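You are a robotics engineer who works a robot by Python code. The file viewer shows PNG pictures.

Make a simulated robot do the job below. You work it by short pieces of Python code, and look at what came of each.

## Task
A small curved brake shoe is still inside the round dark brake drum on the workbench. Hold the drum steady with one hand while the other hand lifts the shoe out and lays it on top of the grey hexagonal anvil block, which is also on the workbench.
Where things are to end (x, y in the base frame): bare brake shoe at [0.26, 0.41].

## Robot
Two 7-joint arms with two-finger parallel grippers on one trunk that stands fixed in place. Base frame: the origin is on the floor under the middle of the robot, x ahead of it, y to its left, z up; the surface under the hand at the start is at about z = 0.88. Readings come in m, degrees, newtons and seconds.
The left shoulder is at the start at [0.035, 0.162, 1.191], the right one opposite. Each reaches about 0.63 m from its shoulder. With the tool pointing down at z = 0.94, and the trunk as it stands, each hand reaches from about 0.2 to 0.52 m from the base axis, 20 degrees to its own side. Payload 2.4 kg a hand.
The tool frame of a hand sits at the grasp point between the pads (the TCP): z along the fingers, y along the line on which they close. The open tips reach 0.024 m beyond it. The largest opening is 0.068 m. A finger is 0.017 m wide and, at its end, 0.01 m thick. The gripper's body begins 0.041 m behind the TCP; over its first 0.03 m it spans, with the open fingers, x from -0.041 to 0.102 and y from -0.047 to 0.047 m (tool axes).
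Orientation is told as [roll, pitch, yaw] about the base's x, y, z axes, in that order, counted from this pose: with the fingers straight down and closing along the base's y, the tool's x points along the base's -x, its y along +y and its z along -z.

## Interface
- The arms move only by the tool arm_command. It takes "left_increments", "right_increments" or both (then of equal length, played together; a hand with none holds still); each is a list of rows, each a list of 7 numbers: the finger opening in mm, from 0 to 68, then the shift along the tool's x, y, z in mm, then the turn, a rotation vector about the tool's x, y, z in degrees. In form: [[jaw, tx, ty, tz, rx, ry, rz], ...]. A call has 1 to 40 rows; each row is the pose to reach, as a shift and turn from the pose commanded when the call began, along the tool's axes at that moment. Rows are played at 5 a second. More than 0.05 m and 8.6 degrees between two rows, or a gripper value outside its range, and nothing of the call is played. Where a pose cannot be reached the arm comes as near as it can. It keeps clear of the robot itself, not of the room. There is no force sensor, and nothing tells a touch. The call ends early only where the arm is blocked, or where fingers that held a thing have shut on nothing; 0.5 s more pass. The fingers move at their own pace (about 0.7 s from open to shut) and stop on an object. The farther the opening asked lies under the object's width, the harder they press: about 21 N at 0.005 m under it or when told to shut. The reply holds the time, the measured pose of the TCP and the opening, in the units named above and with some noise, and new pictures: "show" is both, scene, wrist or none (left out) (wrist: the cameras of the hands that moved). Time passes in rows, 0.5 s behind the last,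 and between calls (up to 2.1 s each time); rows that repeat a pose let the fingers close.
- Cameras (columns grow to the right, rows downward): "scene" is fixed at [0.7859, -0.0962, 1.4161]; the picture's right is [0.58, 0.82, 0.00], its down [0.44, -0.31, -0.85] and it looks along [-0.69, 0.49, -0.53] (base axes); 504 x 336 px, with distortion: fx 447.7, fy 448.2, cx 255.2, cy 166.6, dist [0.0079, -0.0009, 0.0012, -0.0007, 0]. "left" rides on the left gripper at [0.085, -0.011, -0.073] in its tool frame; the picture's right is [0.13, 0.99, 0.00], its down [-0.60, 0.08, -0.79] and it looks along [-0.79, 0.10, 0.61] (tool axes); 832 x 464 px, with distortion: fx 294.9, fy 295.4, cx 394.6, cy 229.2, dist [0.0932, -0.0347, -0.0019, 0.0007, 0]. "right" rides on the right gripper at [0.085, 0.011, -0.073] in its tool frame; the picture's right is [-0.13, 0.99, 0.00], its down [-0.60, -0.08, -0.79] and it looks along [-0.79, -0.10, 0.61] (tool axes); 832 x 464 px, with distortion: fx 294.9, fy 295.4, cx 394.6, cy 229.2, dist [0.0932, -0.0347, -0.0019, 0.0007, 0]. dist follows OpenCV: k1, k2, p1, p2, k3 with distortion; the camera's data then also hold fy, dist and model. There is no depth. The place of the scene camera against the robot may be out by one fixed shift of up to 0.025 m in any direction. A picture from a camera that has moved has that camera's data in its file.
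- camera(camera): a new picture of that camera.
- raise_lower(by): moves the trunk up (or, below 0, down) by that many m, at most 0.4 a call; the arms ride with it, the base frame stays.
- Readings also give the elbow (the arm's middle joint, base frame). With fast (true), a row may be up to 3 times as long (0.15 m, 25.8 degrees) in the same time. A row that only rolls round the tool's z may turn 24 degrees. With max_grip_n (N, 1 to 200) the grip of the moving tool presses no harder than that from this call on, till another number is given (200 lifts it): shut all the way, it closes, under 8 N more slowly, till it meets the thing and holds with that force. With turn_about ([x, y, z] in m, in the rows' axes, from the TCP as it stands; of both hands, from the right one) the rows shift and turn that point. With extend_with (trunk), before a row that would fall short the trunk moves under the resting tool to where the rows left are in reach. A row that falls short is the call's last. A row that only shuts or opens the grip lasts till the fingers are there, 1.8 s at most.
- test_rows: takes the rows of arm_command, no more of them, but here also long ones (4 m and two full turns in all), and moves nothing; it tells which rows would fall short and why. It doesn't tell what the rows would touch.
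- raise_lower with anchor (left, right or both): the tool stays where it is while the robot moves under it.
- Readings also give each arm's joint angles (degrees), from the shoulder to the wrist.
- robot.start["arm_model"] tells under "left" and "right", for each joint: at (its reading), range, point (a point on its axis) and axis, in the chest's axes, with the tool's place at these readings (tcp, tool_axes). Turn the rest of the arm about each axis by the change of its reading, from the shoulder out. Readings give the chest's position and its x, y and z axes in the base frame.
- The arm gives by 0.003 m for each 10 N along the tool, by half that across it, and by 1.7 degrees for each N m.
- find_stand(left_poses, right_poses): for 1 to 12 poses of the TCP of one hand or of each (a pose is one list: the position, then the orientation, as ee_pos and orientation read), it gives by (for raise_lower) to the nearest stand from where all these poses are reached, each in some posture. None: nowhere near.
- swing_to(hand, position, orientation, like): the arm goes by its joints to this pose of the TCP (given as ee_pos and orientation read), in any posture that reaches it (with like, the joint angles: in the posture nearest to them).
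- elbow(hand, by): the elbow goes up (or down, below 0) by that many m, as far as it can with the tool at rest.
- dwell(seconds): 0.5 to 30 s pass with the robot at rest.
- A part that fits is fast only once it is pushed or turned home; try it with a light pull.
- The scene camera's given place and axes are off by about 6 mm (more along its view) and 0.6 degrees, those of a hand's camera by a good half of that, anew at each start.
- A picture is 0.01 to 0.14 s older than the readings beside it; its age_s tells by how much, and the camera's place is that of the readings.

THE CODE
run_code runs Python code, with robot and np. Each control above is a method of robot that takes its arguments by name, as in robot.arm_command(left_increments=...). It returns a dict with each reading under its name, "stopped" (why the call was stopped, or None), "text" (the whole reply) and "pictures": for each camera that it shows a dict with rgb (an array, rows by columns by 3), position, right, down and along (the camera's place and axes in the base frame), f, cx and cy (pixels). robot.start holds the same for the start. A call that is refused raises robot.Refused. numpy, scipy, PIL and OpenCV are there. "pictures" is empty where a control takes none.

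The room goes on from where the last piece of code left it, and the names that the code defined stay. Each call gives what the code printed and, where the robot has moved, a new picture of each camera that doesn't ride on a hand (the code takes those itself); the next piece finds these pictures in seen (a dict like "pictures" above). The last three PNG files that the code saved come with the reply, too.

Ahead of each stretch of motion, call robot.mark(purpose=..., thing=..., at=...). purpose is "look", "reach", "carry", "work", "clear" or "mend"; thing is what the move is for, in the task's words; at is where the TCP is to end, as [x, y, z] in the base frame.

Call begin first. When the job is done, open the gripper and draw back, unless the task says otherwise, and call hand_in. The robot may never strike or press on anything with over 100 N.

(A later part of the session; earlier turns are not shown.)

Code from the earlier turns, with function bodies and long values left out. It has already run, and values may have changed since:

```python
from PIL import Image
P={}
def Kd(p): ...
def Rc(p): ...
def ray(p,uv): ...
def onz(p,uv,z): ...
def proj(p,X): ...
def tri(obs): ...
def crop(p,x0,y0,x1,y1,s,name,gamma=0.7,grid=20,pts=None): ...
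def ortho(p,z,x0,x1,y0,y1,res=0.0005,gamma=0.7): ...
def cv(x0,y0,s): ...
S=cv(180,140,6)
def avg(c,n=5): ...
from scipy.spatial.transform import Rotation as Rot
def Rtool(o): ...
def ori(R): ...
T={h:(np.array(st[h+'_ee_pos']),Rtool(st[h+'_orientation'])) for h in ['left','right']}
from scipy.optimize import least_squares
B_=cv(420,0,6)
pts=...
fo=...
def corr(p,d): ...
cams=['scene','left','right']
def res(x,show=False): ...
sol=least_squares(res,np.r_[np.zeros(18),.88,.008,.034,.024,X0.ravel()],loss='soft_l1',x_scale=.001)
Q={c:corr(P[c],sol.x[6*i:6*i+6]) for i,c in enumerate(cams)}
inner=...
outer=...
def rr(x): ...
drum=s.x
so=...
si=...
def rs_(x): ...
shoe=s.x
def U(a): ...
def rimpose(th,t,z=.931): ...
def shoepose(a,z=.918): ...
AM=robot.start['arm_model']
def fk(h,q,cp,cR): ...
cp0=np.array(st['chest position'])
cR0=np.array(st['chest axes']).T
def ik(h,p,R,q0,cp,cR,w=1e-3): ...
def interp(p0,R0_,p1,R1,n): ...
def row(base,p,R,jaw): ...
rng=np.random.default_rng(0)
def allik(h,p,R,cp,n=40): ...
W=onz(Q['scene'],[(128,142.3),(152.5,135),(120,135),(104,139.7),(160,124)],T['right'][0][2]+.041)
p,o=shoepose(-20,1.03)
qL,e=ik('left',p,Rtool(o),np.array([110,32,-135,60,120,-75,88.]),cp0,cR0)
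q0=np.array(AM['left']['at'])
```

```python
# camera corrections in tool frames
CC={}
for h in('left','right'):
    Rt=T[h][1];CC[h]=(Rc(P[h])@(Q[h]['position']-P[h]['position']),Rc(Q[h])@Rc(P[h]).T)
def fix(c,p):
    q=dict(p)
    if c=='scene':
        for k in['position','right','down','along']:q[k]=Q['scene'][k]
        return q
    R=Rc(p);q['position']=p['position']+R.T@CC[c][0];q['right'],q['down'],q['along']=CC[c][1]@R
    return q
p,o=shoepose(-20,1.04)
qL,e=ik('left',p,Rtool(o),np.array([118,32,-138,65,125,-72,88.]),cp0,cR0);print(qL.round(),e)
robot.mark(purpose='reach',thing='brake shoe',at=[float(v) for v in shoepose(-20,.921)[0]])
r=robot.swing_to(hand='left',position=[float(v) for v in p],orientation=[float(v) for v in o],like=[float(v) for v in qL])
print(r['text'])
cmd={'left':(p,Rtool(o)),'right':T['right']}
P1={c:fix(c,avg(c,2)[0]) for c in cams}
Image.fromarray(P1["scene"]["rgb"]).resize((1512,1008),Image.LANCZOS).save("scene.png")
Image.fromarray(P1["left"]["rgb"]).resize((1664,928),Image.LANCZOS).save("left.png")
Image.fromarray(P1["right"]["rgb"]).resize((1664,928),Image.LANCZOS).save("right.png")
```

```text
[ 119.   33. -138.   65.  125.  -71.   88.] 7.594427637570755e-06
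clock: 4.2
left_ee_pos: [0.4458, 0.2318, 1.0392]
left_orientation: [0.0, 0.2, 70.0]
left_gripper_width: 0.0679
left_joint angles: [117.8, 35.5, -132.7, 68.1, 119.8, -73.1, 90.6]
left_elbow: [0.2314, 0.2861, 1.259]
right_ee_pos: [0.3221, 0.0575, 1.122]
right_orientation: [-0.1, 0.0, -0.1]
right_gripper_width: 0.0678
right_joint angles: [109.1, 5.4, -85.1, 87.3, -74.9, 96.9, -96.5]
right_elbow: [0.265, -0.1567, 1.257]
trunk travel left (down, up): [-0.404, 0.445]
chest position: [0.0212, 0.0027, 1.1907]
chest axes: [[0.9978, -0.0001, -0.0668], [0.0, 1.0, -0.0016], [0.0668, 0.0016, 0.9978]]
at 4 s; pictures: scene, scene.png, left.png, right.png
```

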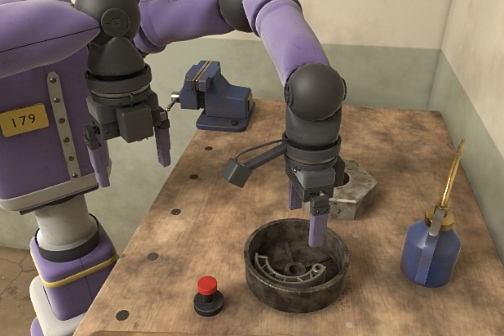

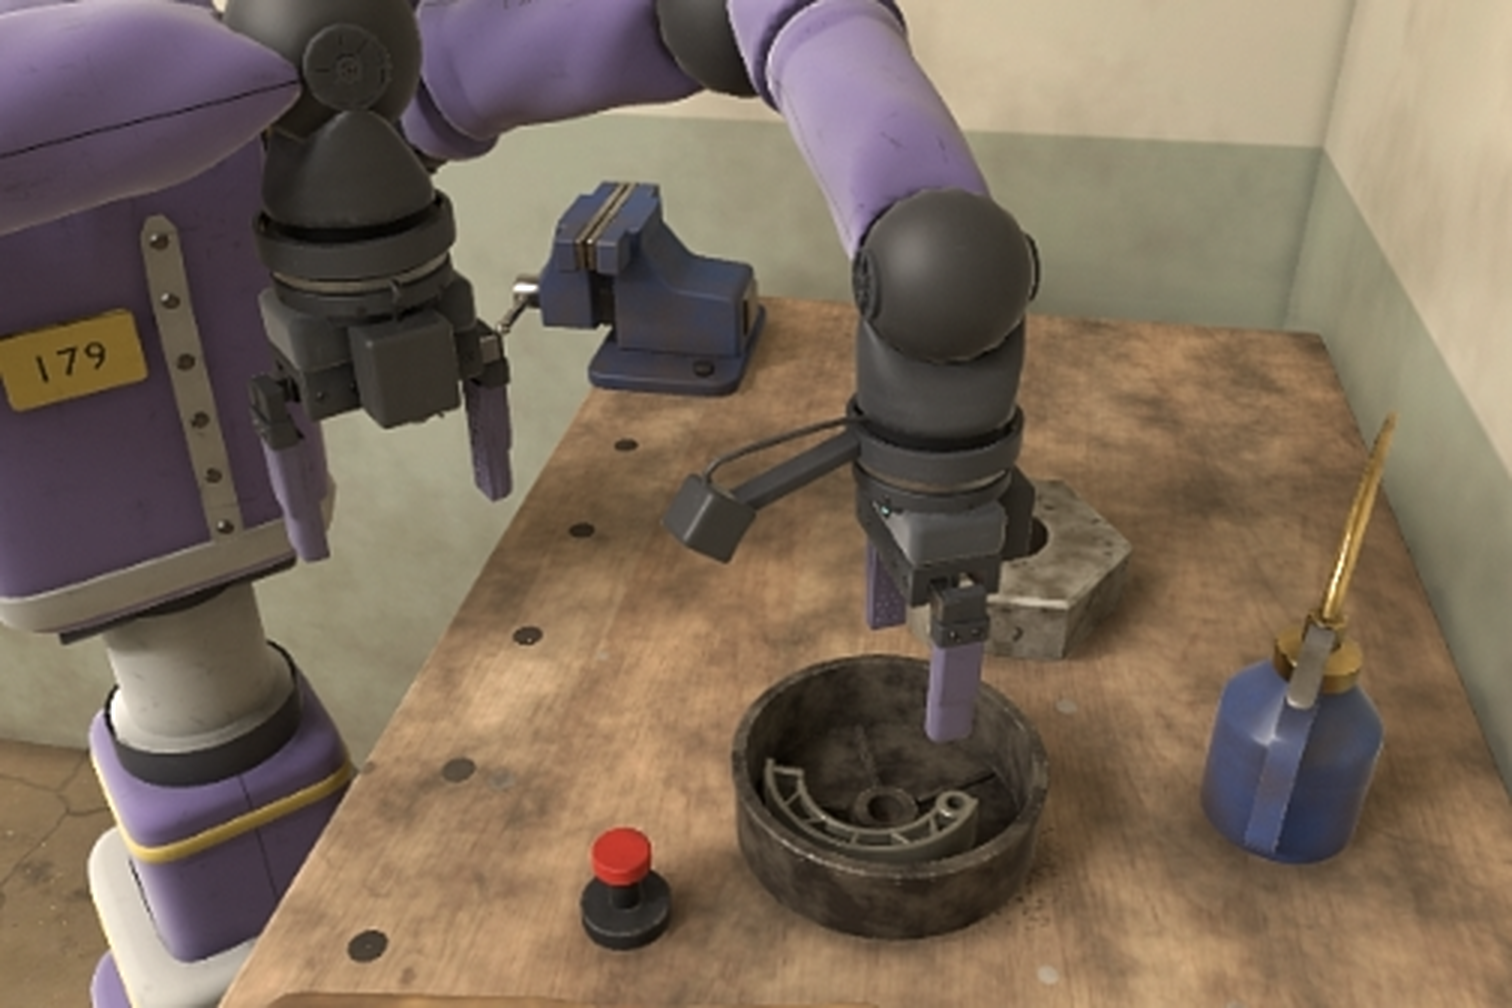

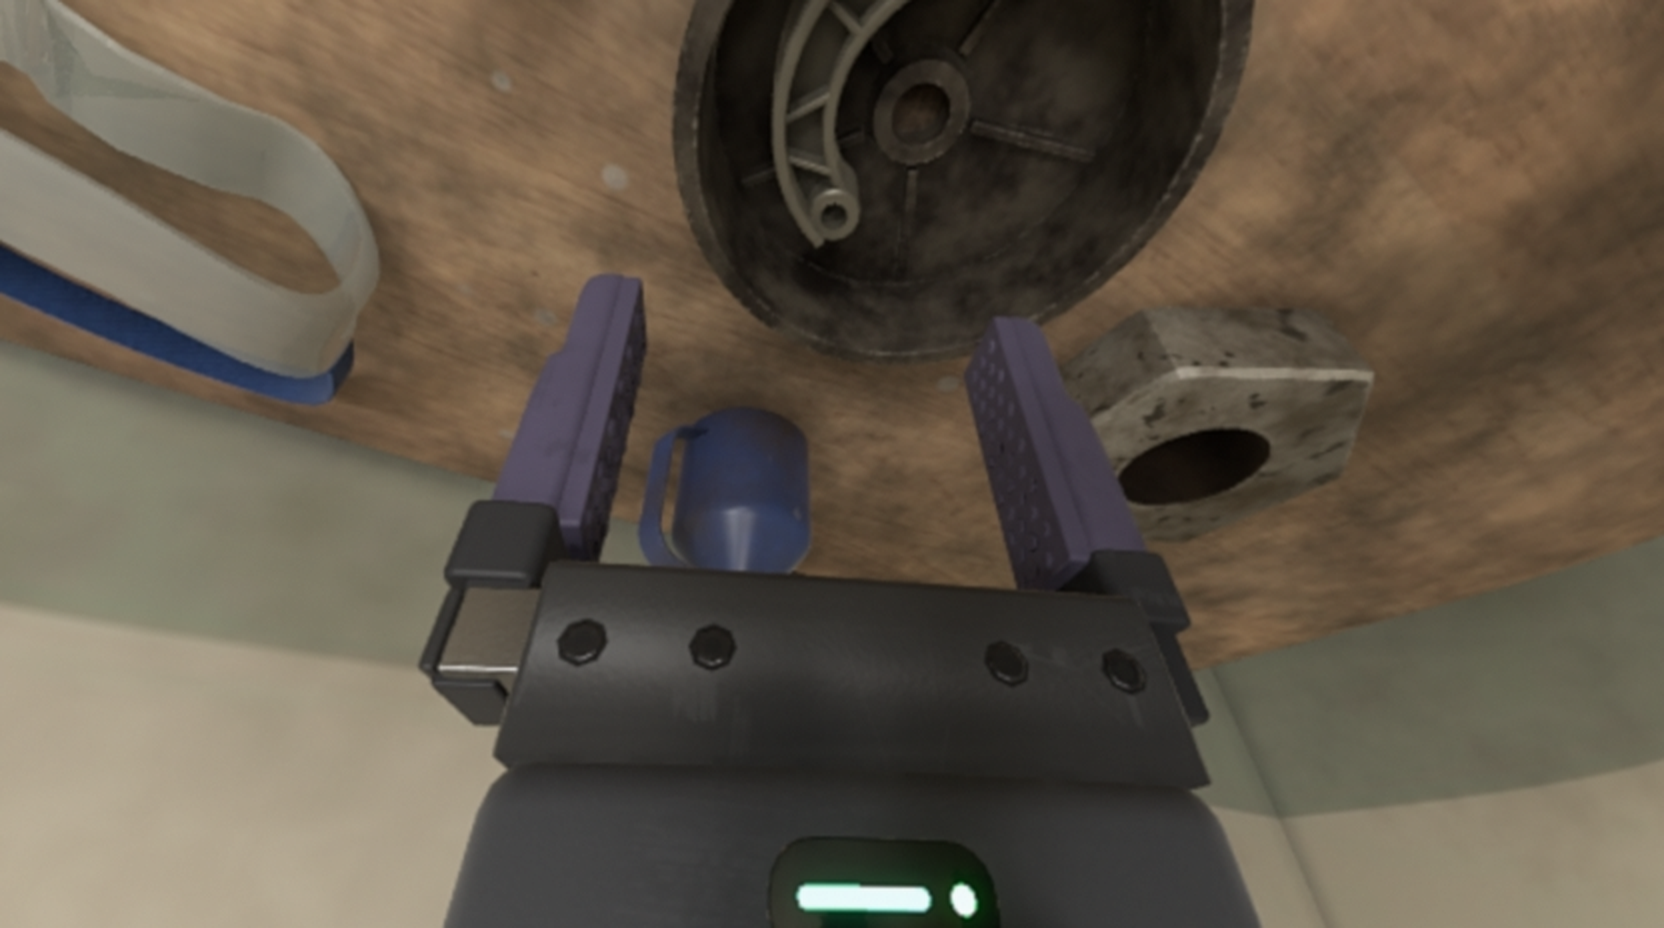

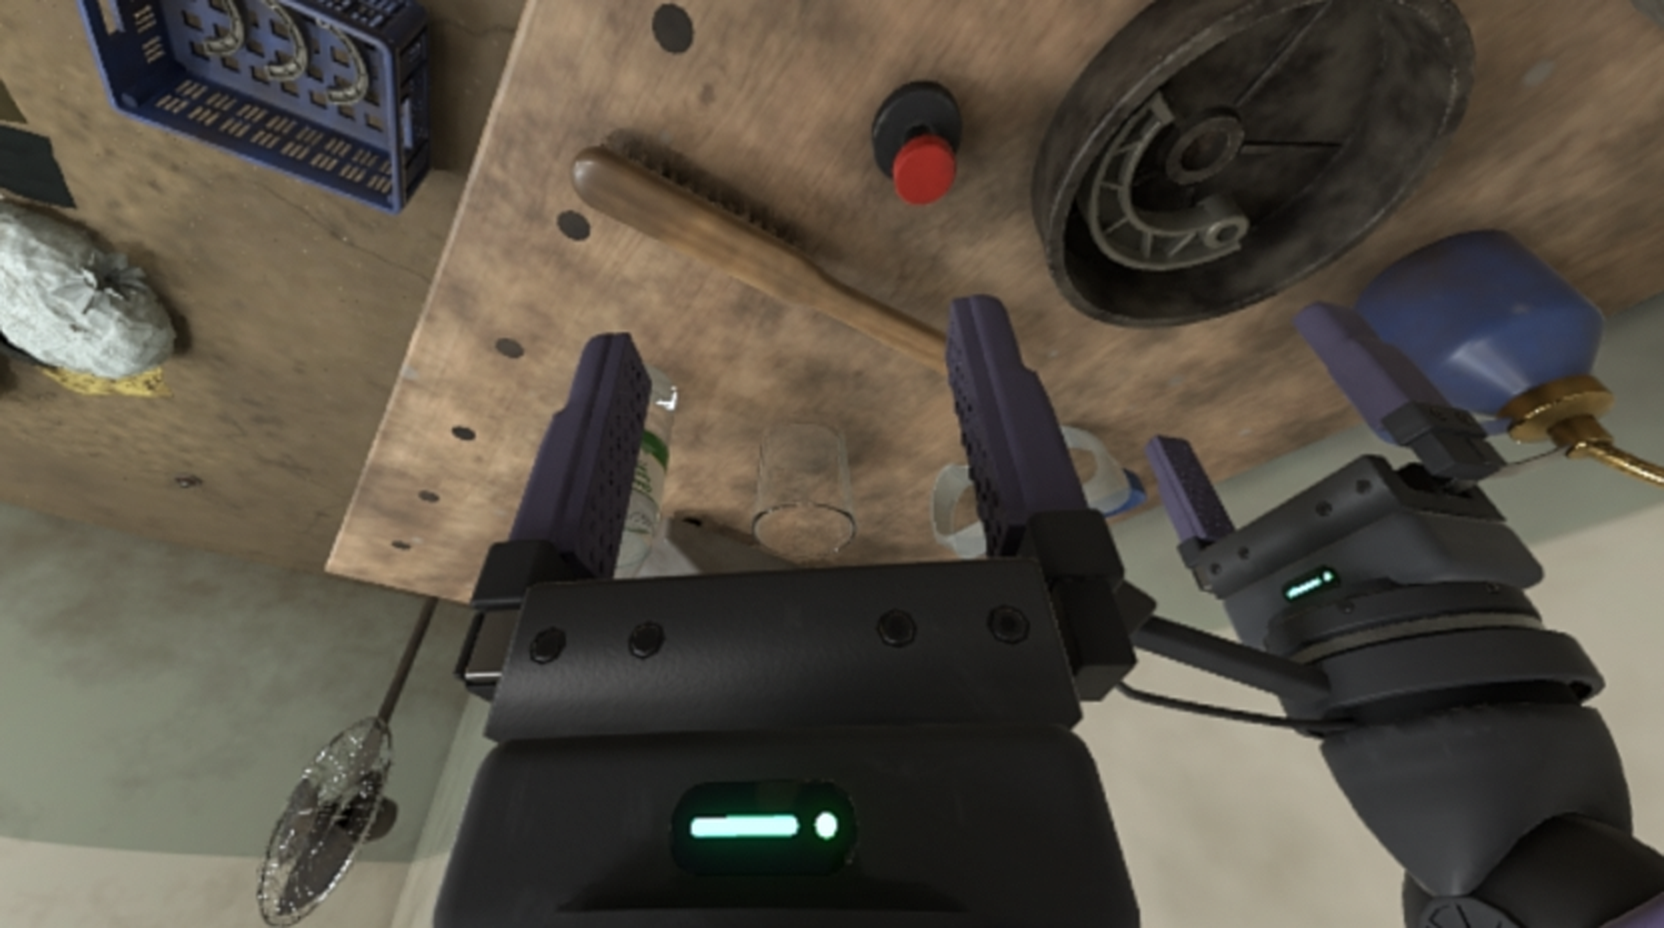

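```python
def circ(c,r,z,a0=0,a1=360,n=72): 
    a=np.radians(np.linspace(a0,a1,n));return np.c_[c[0]+r*np.cos(a),c[1]+r*np.sin(a),np.full(n,z)]
def model():
    return np.vstack([circ(drum,drum[3],drum[2]),circ(drum,drum[4],drum[2]),circ(shoe,shoe[3],shoe[5],-133,31,34),circ(shoe,shoe[4],shoe[2],-133,31,34)])
Xs=sol.x[22:].reshape(-1,3)
crop(P1['left'],290,0,650,210,4,'a.png',pts=proj(P1['left'],np.vstack([model(),Xs[:8]])))
crop(P1['left'],360,0,520,140,8,'b.png')
crop(P1['left'],450,140,700,290,6,'c.png',pts=proj(P1['left'],np.vstack([circ([.2885,.443],.0325,.925),Xs[11:15]])))
```

```text
at 4 s; pictures: a.png, b.png, c.png
```

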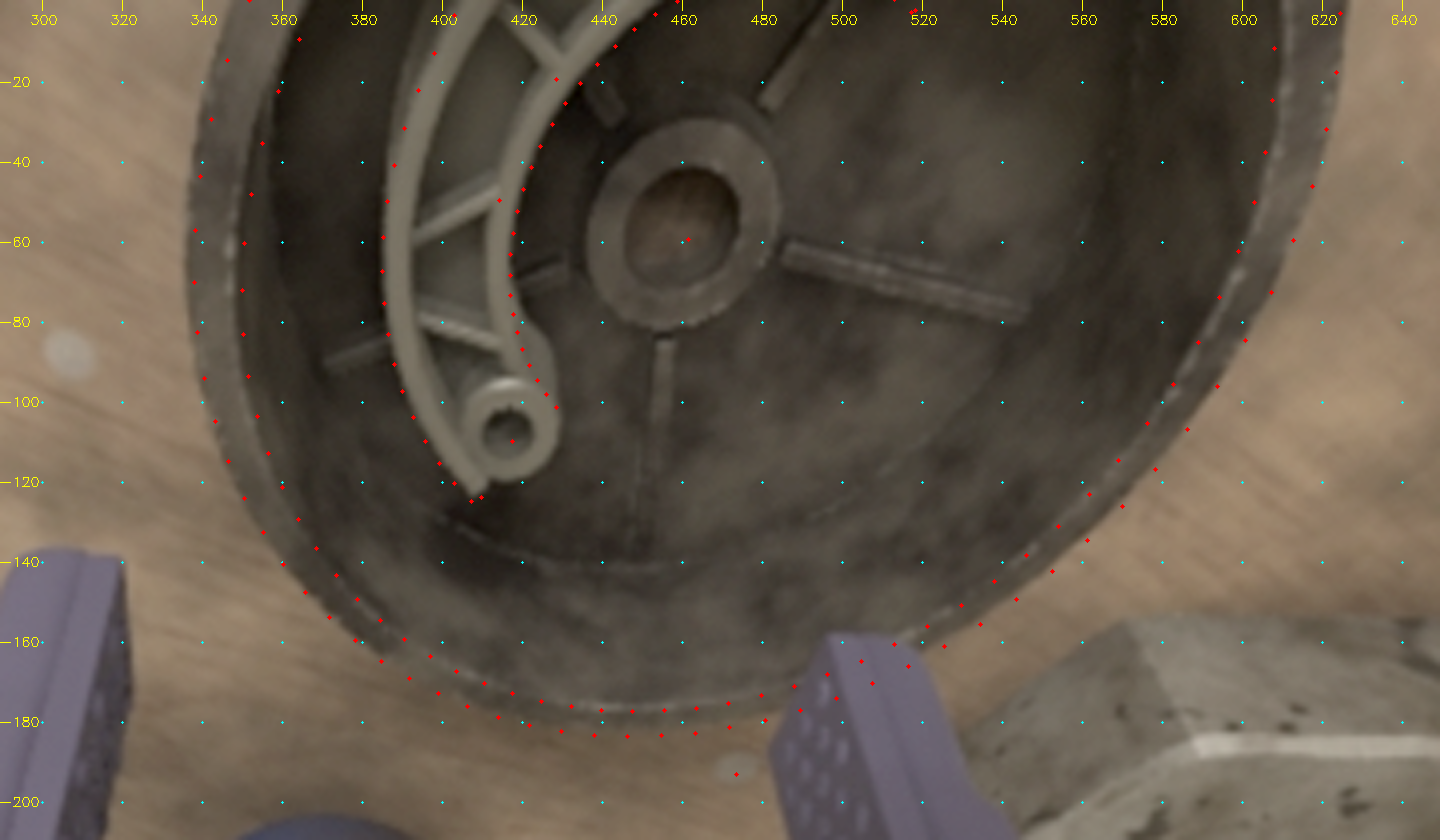

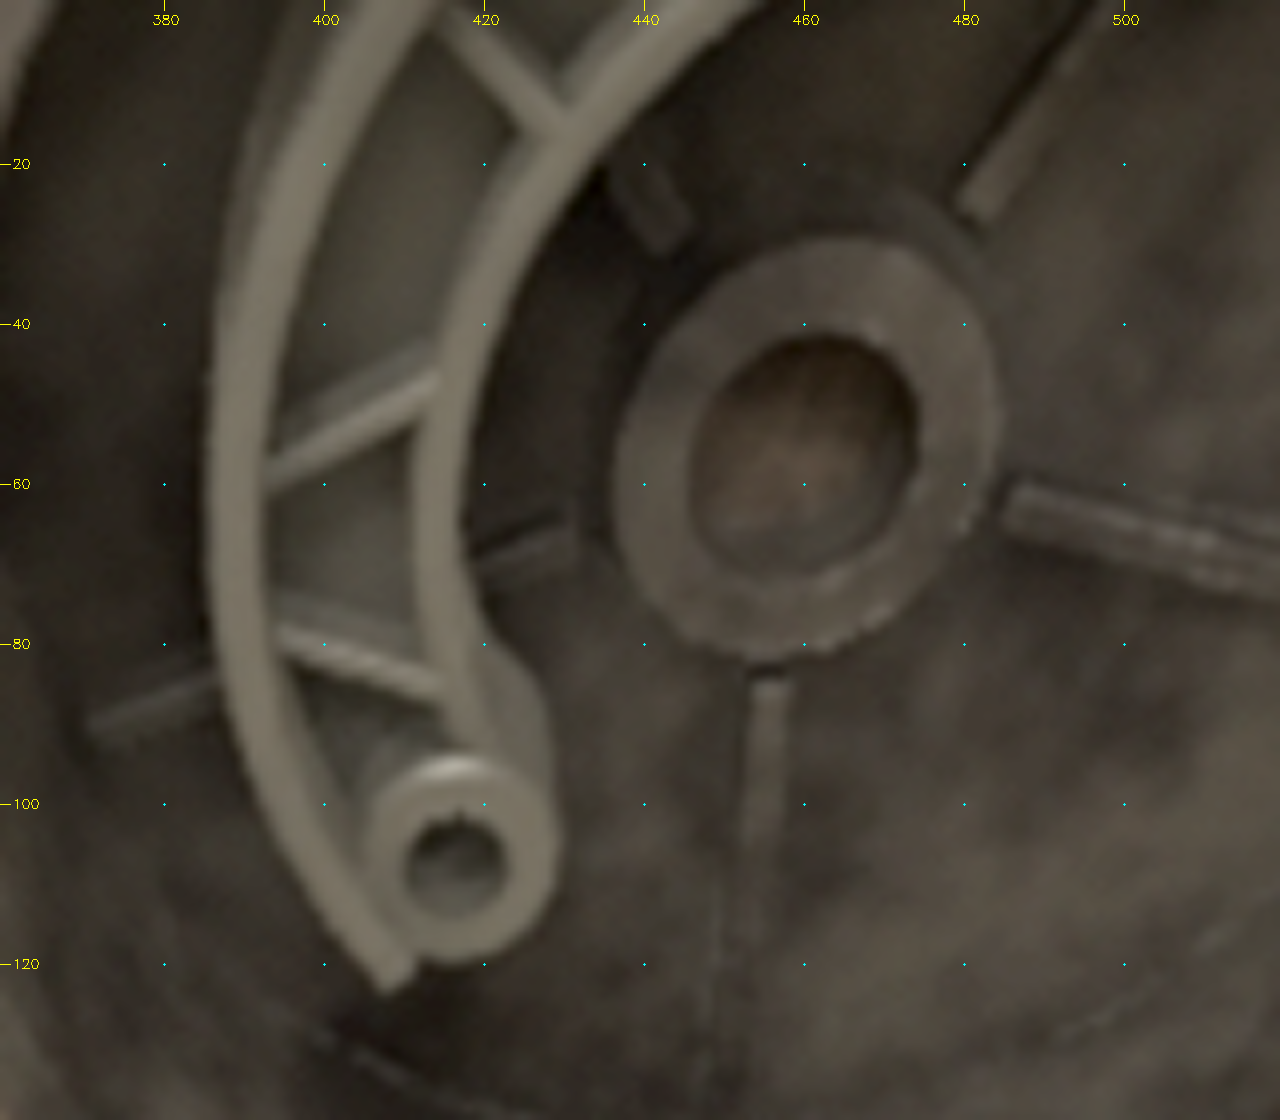

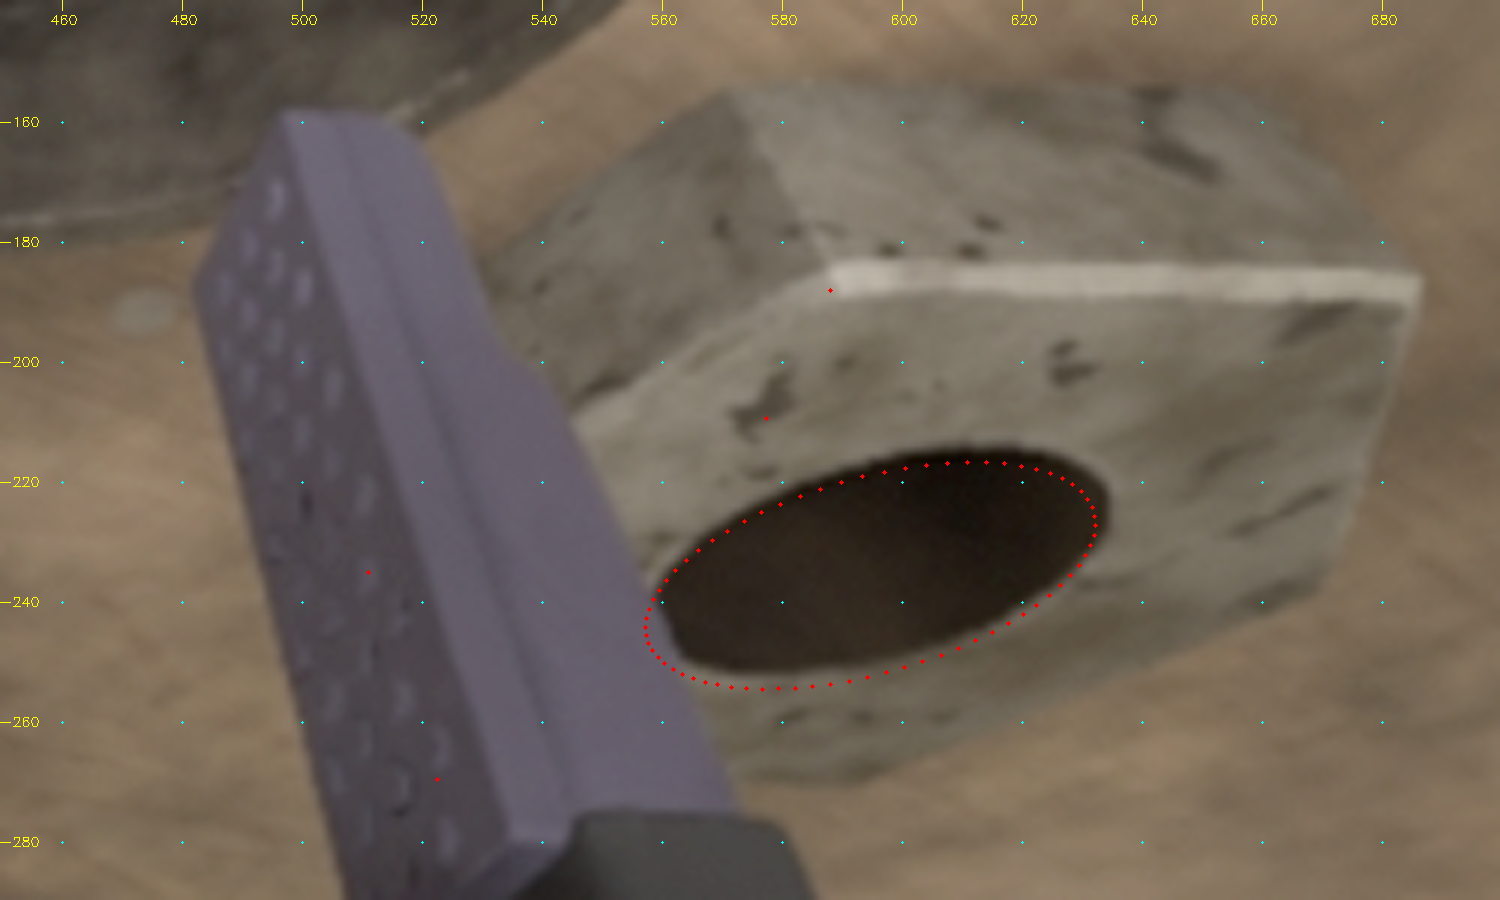

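```python
RAW={'scene':P['scene'],'left':P['left'],'right':P['right'],'left1':avg('left',1)[0]}
A1=cv(290,0,4);B1=cv(360,0,8);C1=cv(450,140,6)
for n,uv in dict(eye=B1(458,864),tip=B1(398,978),hub=B1(803,455),rib3in=B1(562,135),rib4in=B1(445,382),T_spot=C1(142,310),anv2=C1(835,278),anvspot=C1(765,402)).items():pts[n]['left1']=uv
pts['T_spot2']=dict(scene=S(1016,1109),left1=A1(70,355))
pts['anv4']=dict(scene=S(677,208),left1=C1(1415,290))
pts['T_anvb']=dict(scene=S(778,456),left1=C1(730,88))
inner['left1']=[A1(*q) for q in[(308,2),(262,110),(238,230),(243,380),(290,505),(380,620),(520,685),(660,704),(820,675),(1020,560),(1165,395),(1235,265),(1278,110)]]
outer['left1']=[A1(*q) for q in[(242,2),(203,120),(185,260),(200,400),(260,530),(370,645),(520,708),(660,725),(1020,590),(1170,440),(1270,280),(1330,110)]]
so['left1']=[B1(*q) for q in[(360,2),(270,170),(218,340),(203,520),(225,700),(290,860),(375,980)]]
si['left1']=[B1(*q) for q in[(755,2),(640,110),(540,245),(478,400),(462,520),(480,630)]]
hole={'left1':[C1(*q) for q in[(660,610),(700,660),(790,672),(950,640),(1070,570),(1111,505),(1070,460),(980,445),(850,470),(720,540)]],
'scene':[S(*q) for q in[(808,215),(835,180),(900,168),(975,185),(1017,230),(990,266),(925,281),(850,263)]],
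'left':[B_(*q) for q in[(505,40),(545,135),(660,177),(800,128),(900,40)]]}
names=list(pts)
def apply(p,d):
    q=dict(p);R=Rc(p);q['position']=p['position']+R.T@d[:3];q['right'],q['down'],q['along']=Rot.from_rotvec(d[3:]).as_matrix()@R;return q
def unpack(x):
    V={v:apply(RAW[v],x[6*cams.index(v.rstrip('0123456789')):][:6]) for v in RAW}
    V['left1']=apply(V['left1'],x[37:43])
    return V
def res2(x,show=False):
    V=unpack(x);zt,fw,fy_,fz=x[18:22];dr=x[22:27];sh=x[27:33];an=x[33:37];X=x[43:].reshape(-1,3);r=[]
    r+=list(x[0:3]/.016)+list(x[3:6]/np.radians(.5))+list(x[37:40]/.0005)+list(x[40:43]/np.radians(.1))
    for i in(1,2): r+=list(x[6*i:6*i+3]/.003)+list(x[6*i+3:6*i+6]/np.radians(.3))
    r+=[(zt-.88)/.005,(fw-.008)/.001,(fy_-.034)/.0007,(fz-.024)/.001]
    for v in V:
        idx=[i for i,n in enumerate(names) if v in pts[n]]
        e=proj(V[v],X[idx])-[pts[names[i]][v] for i in idx];r+=list(e.ravel()/.6)
        if show:print(v,np.abs(e).max(1).round(1))
    r+=[(X[i,2]-zt)/.0003 for i,n in enumerate(names) if n.startswith('T_')]
    for c,h,sx,sy,uv in fo:
        r+=list((proj(V[c],T[h][0]+T[h][1]@[sx*fw,sy*fy_,fz])[0]-uv)/(.7 if c=='scene' else 1.3))
    for D,c0,rad,z in((inner,dr[:2],dr[3],dr[2]),(outer,dr[:2],dr[4],dr[2]-.0005),(si,sh[:2],sh[3],sh[5]),(so,sh[:2],sh[4],sh[2]),(hole,an[:2],an[3],an[2])):
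        for v in D:
            e=np.linalg.norm(onz(V[v],D[v],z)[:,:2]-c0,axis=1)-rad;r+=list(e/(.0006 if v=='left1' else .0012))
            if show:print(v,(e*1000).round(1))
    return np.array(r)
X0=np.array([tri([(fix(v.rstrip('1'),RAW[v]),uv) for v,uv in pts[n].items()])[0] for n in names])
sol2=least_squares(res2,np.r_[np.zeros(18),sol.x[18:22],drum,shoe,.2885,.443,.925,.0325,np.zeros(6),X0.ravel()],loss='soft_l1',x_scale=.001)
x=sol2.x;res2(x,True);drum=x[22:27].copy();shoe=x[27:33].copy();anv=x[33:37].copy()
print('table',x[18:22].round(4),'drum',drum.round(4),'shoe',shoe.round(4),'anvil',anv.round(4),x[37:43].round(4))
XP=dict(zip(names,x[43:].reshape(-1,3)));print({k:v.round(4).tolist() for k,v in XP.items()})
CAL={c:x[6*i:6*i+6].copy() for i,c in enumerate(cams)}
def fix(c,p): return apply(p,CAL[c])
```

```text
scene [0.2 0.2 0.5 0.6 0.9 0.1 0.3 0.4 0.2 0.  0.8 0.2 1.  0.3 0.3 0.5 0.2]
left [0.2 0.8 0.4 0.4 0.3 0.6 0.2 0.1 0.2 0.4 0.  0.2 0.1 0.2 0.2]
right [0.4 0.5 0.4 0.4 0.6 0.7 0.2 0.2 0.2 0.3 0.7]
left1 [0.4 0.2 0.8 0.4 0.3 0.3 0.1 0.1 0.1 0.1 0.1]
left [-0.4  0.1  0.4 -0.  -0.3  0.1 -0.4 -1.4 -1.2  0.3 -0.2 -0.3]
right [ 0.  -0.4  0.2 -0.2 -0.3 -0.2  0.7  1.3  0.3 -0.4]
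scene [-0.9  0.4 -0.8 -1.5  1.2  0.5 -0.6]
left1 [-0.4 -0.   0.1  0.4 -0.1  0.6 -1.2 -0.3  0.9  0.9  0.   0.   0.2]
left [-0.3 -0.   1.9  1.3  0.9 -0.8 -0.6 -0.3 -1.3 -1.3]
right [ 0.6  0.1  0.2 -0.  -0.1 -1.4 -0.3  0.8]
scene [-0.2  0.4  0.5  1.6  1.5  0.5  0.9]
left1 [-0.4  0.1  0.7  1.3  0.6 -0.1 -1.8 -0.7  0.4 -0.4 -0.6 -0.2]
left [ 0.6  0.4  0.  -0.5  0.   0.2]
right [ 0.6  0.9 -0.4  0.   0.4  0.6]
scene [ 0.3  0.3 -0.5 -0.3  1.3]
left1 [ 0.1 -0.4 -0.2 -0.   0.  -0.5]
left [-0.3 -0.3 -0.3  0.3  0.8  1.6  0.9  0.3  0.2 -0.6]
right [-0.7 -0.5  0.   0.  -0.1 -0.5 -0.5  0.1]
scene [-0.5 -0.   0.2  0.3  0.6  0.8  0.8]
left1 [-0.5 -0.1  0.2  0.  -0.  -0.2  0.1]
left1 [-0.2 -0.2 -0.3 -0.1 -0.5  0.2 -0.   0.4 -0.3 -2.2]
scene [ 0.2  0.3 -0.   0.4  1.4  0.4  0.6 -0.2]
left [0.2 0.8 0.7 1.2 1.5]
table [0.8813 0.0077 0.0346 0.0239] drum [0.41   0.2513 0.9316 0.0718 0.0785] shoe [0.4043 0.2468 0.9189 0.0347 0.055  0.9127] anvil [0.2894 0.4396 0.9276 0.032 ] [-0.0003  0.0003  0.      0.0039  0.001  -0.0013]
{'eye': [0.443, 0.2678, 0.9146], 'tip': [0.4499, 0.2753, 0.9178], 'incorner': [0.3808, 0.2206, 0.9147], 'hub': [0.4096, 0.2516, 0.8931], 'rib3in': [0.4279, 0.2178, 0.9126], 'rib4in': [0.4384, 0.2311, 0.9123], 'button': [0.3832, 0.1119, 0.9251], 'T_spot': [0.4003, 0.3969, 0.8813], 'T_h1': [0.3275, 0.0039, 0.8813], 'T_h2': [0.4111, -0.0799, 0.8814], 'T_h3': [0.4961, -0.1639, 0.8813], 'anv1': [0.3694, 0.4225, 0.9247], 'anv2': [0.3122, 0.3673, 0.9244], 'anv3': [0.3501, 0.5005, 0.924], 'anvspot': [0.316, 0.3914, 0.9263], 'spout': [0.4707, 0.5333, 1.0627], 'T_spot2': [0.5261, 0.2535, 0.8814], 'anv4': [0.2347, 0.3892, 0.9239], 'T_anvb': [0.3116, 0.3684, 0.8813]}
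at 4 s; pictures: none, as the robot has not moved
```

```python
from math import comb
def bez(C,s):
    C=np.array(C,float);n=len(C)-1
    return sum(comb(n,i)*s**i*(1-s)**(n-i)*C[i] for i in range(n+1))
def ease(u,a=.25):
    u=min(max(u,0),1);v=1/(1-a)
    return v*u*u/(2*a) if u<a else (1-v*(1-u)**2/(2*a) if u>1-a else v*(u-a/2))
def slerp(Ra,Rb,s): return Rot.from_rotvec(Rot.from_matrix(Rb@Ra.T).as_rotvec()*s).as_matrix()@Ra
def spheres(h,p,R,jaw):
    L_=[]
    for sy in(-1,1):
        for z in(.016,0,-.016,-.032):L_.append([0,sy*(jaw/2000+.007),z,.0105])
        for z in(-.055,-.075):
            for xx in(-.008,.008):L_.append([xx,sy*.022,z,.016])
        L_.append([0,sy*(jaw/2000+.004),-.047,.011])
    L_+=[[-.027,0,-.055,.018],[-.027,0,-.072,.018],[0,0,-.10,.037],[0,0,-.13,.033],[0,0,-.166,.037]]
    cy=-.012 if h=='left' else .012
    L_+=[[.092,cy,-.078,.02],[.07,cy*.7,-.093,.015],[.05,cy*.5,-.10,.015]]
    L_=np.array(L_);return np.c_[p+L_[:,:3]@R.T,L_[:,3]]
def forearm(el,p,R):
    w=p-.166*R[:,2];return np.array([np.r_[w+(np.array(el)-w)*s,.038] for s in np.linspace(0,1,12)])
def clear(A,B): return float((np.linalg.norm(A[:,None,:3]-B[None,:,:3],axis=2)-A[:,None,3]-B[None,:,3]).min())
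def steps(base,path):
    ps=[base]+[(a,b) for a,b,_ in path]
    return max(np.linalg.norm(ps[i+1][0]-ps[i][0]) for i in range(len(path))),max(np.degrees(Rot.from_matrix(ps[i+1][1]@ps[i][1].T).magnitude()) for i in range(len(path)))
TH=164;TILT=48
pR=np.r_[drum[:2]+((drum[3]+drum[4])/2-.0004)*U(TH)-.011*U(TH-90),.934];RR=Rtool([0,TILT,TH-270]);print(pR)
p0,Rb=cmd['right'];N=24
pathR=[]
for i in range(1,N+1):
    u=i/N
    pathR.append((bez([p0,p0+[0,.08,-.05],pR+[-.002,-.008,.11],pR+[0,0,.05],pR],ease(u)),slerp(Rb,RR,ease(u/.76,.2)),68+(30-68)*ease(u/.6)))
print(steps(cmd['right'],pathR))
LS=np.vstack([spheres('left',*cmd['left'],68),forearm([.231,.286,1.259],*cmd['left'])])
for a,B,j in pathR: print(a.round(3),ori(B).round(),round(j),round(clear(spheres('right',a,B,j),LS),3))
rowsR=[row(cmd['right'],*q) for q in pathR]
print(robot.test_rows(right_increments=rowsR)['text'])
pL,oL=shoepose(-20,.9205)
rowsL=[row(cmd['left'],*cmd['left'],68)]*N+[row(cmd['left'],pL+[0,0,dz],Rtool(oL),27) for dz in(.09,.06,.03,0)]
print(robot.test_rows(right_increments=rowsR+[rowsR[-1]]*4,left_increments=rowsL)['text'])
print(clear(spheres('right',pR,RR,7),spheres('left',pL,Rtool(oL),27)),clear(spheres('right',pR,RR,7),forearm([.25,.272,1.18],pL,Rtool(oL))))
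```

```text
[0.33516578 0.26135537 0.934     ]
(np.float64(0.02141308409960531), np.float64(7.758229297805203))
[0.322 0.059 1.121] [ 0.  0. -1.] 68 0.081
[0.322 0.064 1.118] [ 2.  1. -4.] 66 0.077
[0.322 0.071 1.114] [ 4.  3. -8.] 64 0.072
[0.322 0.082 1.108] [  6.   6. -15.] 60 0.066
[0.323 0.097 1.1  ] [  8.   9. -21.] 57 0.059
[0.324 0.114 1.091] [ 10.  12. -28.] 53 0.052
[0.324 0.134 1.082] [ 11.  16. -34.] 50 0.043
[0.326 0.152 1.073] [ 12.  19. -40.] 46 0.038
[0.327 0.17  1.063] [ 13.  23. -47.] 43 0.036
[0.328 0.186 1.054] [ 13.  27. -54.] 39 0.03
[0.329 0.201 1.044] [ 13.  31. -61.] 36 0.027
[0.33  0.215 1.034] [ 12.  34. -68.] 33 0.029
[0.331 0.226 1.024] [ 11.  38. -75.] 31 0.034
[0.332 0.236 1.013] [  9.  41. -84.] 30 0.034
[0.333 0.244 1.002] [  6.  44. -92.] 30 0.035
[0.334 0.251 0.991] [  3.  46. -99.] 30 0.039
[0.334 0.255 0.98 ] [   1.   48. -104.] 30 0.036
[0.335 0.258 0.968] [   0.   48. -106.] 30 0.033
[0.335 0.26  0.958] [  -0.   48. -106.] 30 0.032
[0.335 0.261 0.949] [  -0.   48. -106.] 30 0.031
[0.335 0.261 0.942] [  -0.   48. -106.] 30 0.032
[0.335 0.261 0.938] [  -0.   48. -106.] 30 0.031
[0.335 0.261 0.935] [  -0.   48. -106.] 30 0.031
[0.335 0.261 0.934] [  -0.   48. -106.] 30 0.031
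every row is in reach
every row is in reach
0.045199866086287274 0.014982626655460775
at 4 s; pictures: scene
```

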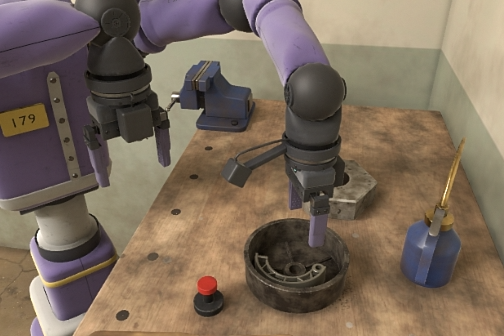

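```python
def go(h,path,**kw):
    rows=[row(cmd[h],*q) for q in path]
    r=robot.arm_command(**{h+'_increments':rows},**kw)
    cmd[h]=(np.array(path[-1][0]),path[-1][1]);print(r['stopped']);print(r['text']);return r
def shots():
    return {c:fix(c,robot.camera(camera=c)['pictures'][c]) for c in cams}
robot.mark(purpose='reach',thing='brake drum',at=[float(v) for v in pR])
r=go('right',pathR)
P2=shots()
crop(P2['scene'],100,40,480,335,4,'a.png',grid=0)
crop(P2['right'],130,0,760,330,2.5,'b.png',grid=0,pts=proj(P2['right'],model()))
crop(P2['left'],290,0,830,260,3,'c.png',grid=0,pts=proj(P2['left'],model()))
```

```text
None
clock: 10.1
left_ee_pos: [0.4462, 0.2312, 1.0394]
left_orientation: [0.0, 0.2, 70.0]
left_gripper_width: 0.0679
left_joint angles: [117.8, 35.3, -132.7, 68.1, 119.8, -73.2, 90.8]
left_elbow: [0.2296, 0.2854, 1.2593]
right_ee_pos: [0.3347, 0.2584, 0.9369]
right_orientation: [-0.3, 47.8, -106.0]
right_gripper_width: 0.0299
right_joint angles: [73.5, -16.8, -102.2, 61.7, -117.2, 28.7, 16.8]
right_elbow: [0.2407, -0.0679, 1.1093]
right joints allow a turn about the tool's z of: [170.0, -200.0]
trunk travel left (down, up): [-0.404, 0.445]
chest position: [0.0214, 0.0039, 1.1919]
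chest axes: [[0.9978, -0.0002, -0.0666], [0.0, 1.0, -0.0023], [0.0666, 0.0023, 0.9978]]
at 10 s; pictures: scene, a.png, b.png, c.png
```

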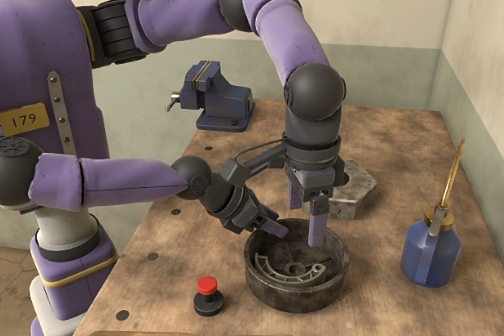

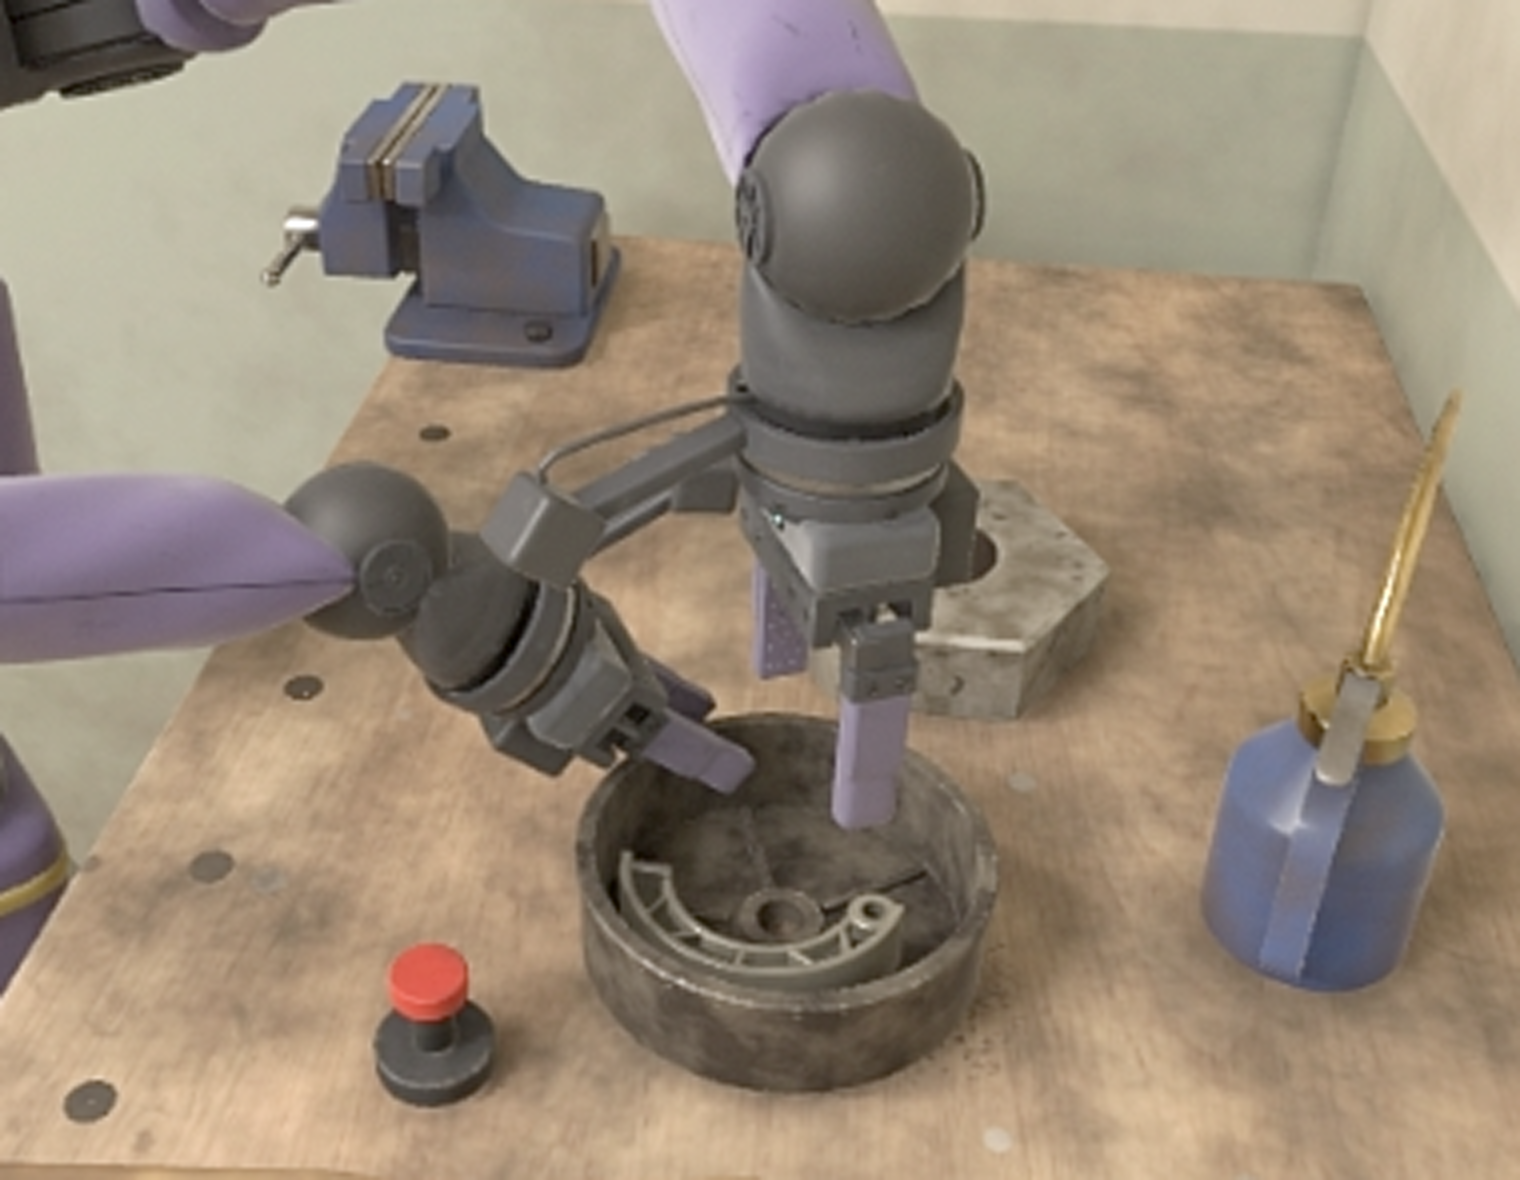

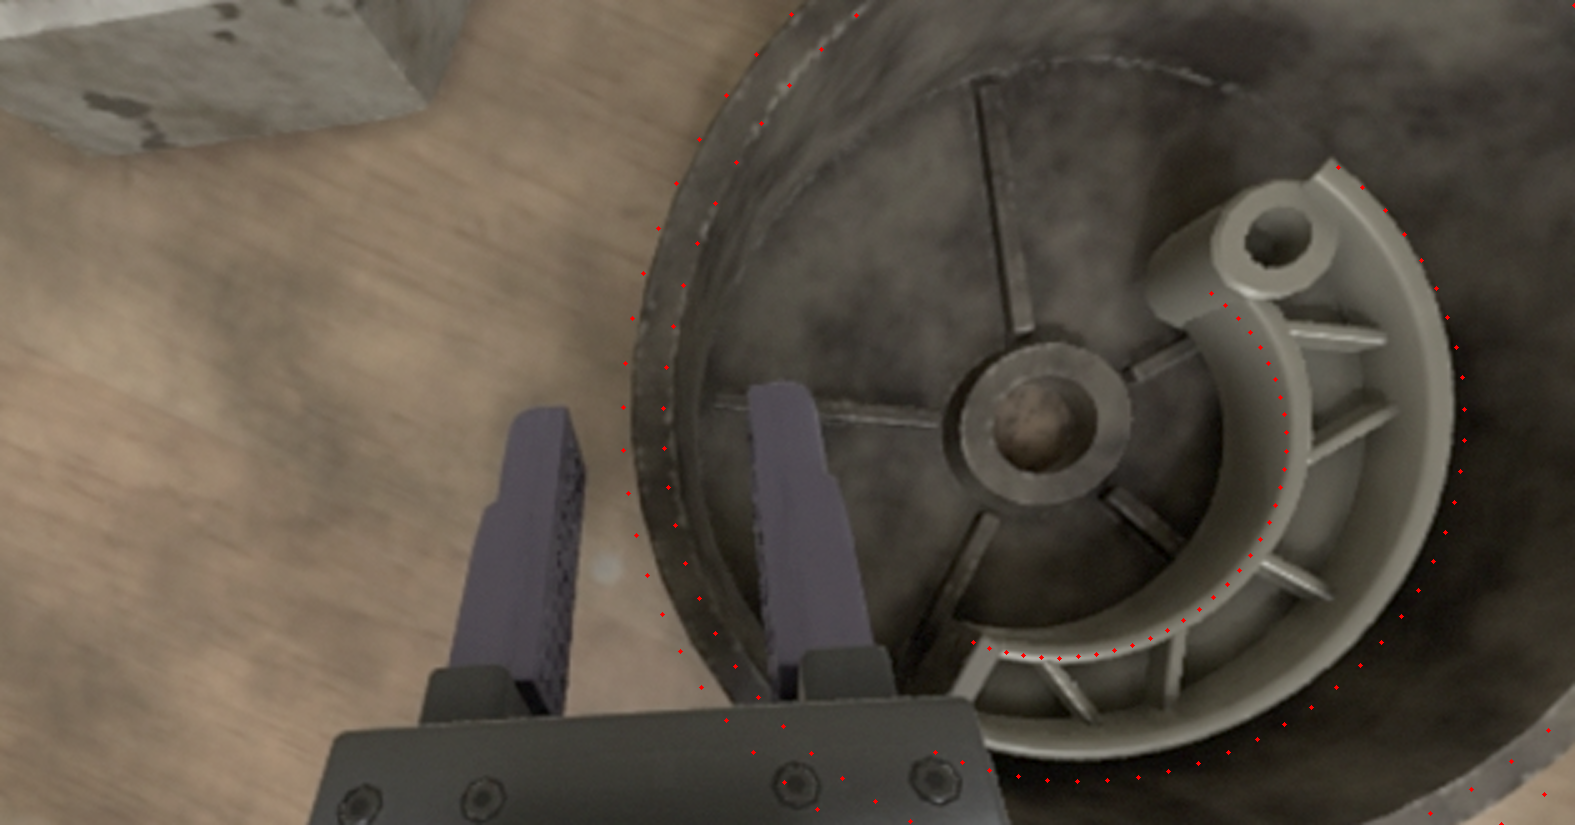

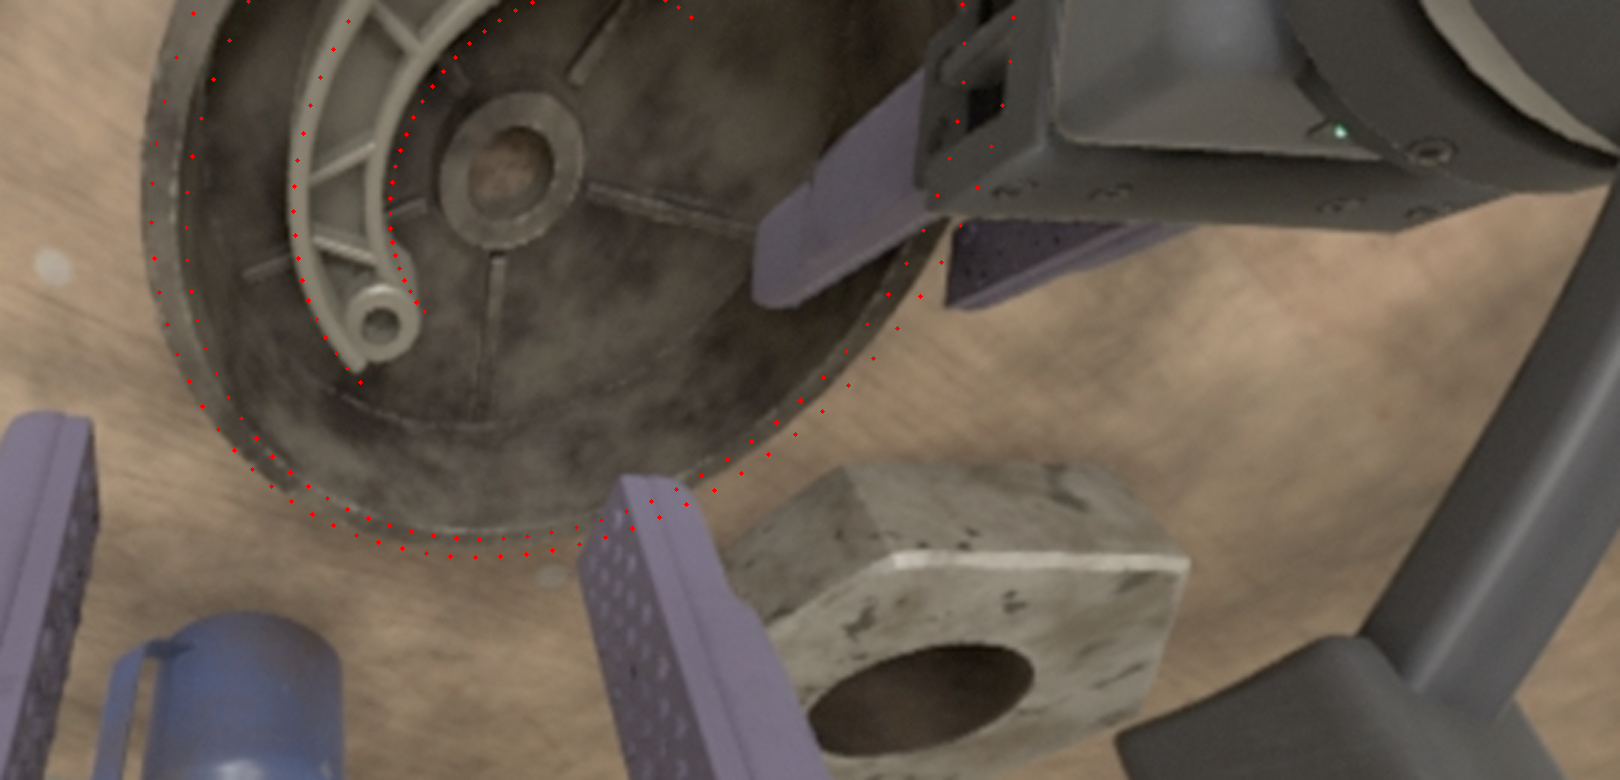

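```python
robot.mark(purpose='work',thing='brake drum (hold it steady)',at=[float(v) for v in pR])
r=go('right',[(pR,RR,0)],max_grip_n=18)
for h in('left','right'):
    a,B,_=fk(h,r[h+'_joint angles'],np.array(r['chest position']),np.array(r['chest axes']).T);print(a,ori(B))
P3=shots()
for h in('left','right'):
    pp=robot.camera(camera=h)['pictures'][h];print(Rtool(r[h+'_orientation']).T@(pp['position']-r[h+'_ee_pos']))
crop(P3['scene'],180,140,400,330,6,'a.png',grid=0,pts=proj(P3['scene'],model()))
crop(P3['right'],130,0,830,330,2.25,'b.png',grid=0,pts=proj(P3['right'],model()))
crop(P3['left'],290,0,650,210,4,'c.png',grid=0,pts=proj(P3['left'],model()))
```

```text
None
clock: 11.2
left_ee_pos: [0.4455, 0.2311, 1.0383]
left_orientation: [0.0, 0.2, 70.0]
left_gripper_width: 0.0679
left_joint angles: [118.0, 35.4, -132.7, 68.5, 119.7, -73.1, 91.0]
left_elbow: [0.2302, 0.285, 1.2601]
right_ee_pos: [0.3347, 0.259, 0.9353]
right_orientation: [-0.2, 48.0, -105.9]
right_gripper_width: 0.0112
right_joint angles: [73.4, -16.6, -102.2, 62.0, -117.4, 28.5, 16.7]
right_elbow: [0.2427, -0.0699, 1.1076]
right joints allow a turn about the tool's z of: [170.0, -200.0]
trunk travel left (down, up): [-0.404, 0.445]
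chest position: [0.0224, 0.0031, 1.1923]
chest axes: [[0.9977, -0.0002, -0.0672], [0.0, 1.0, -0.0029], [0.0672, 0.0029, 0.9977]]
[0.44179864 0.22890197 1.04306961] [-1.88951115e-01 -5.71809282e-03  6.98571508e+01]
[0.32975015 0.25741156 0.93822615] [ 4.46542907e-02  4.81590718e+01 -1.05569455e+02]
[ 0.0841161  -0.01200282 -0.07560684]
[ 0.08438001  0.0102971  -0.07280758]
at 11 s; pictures: scene, a.png, b.png, c.png
```

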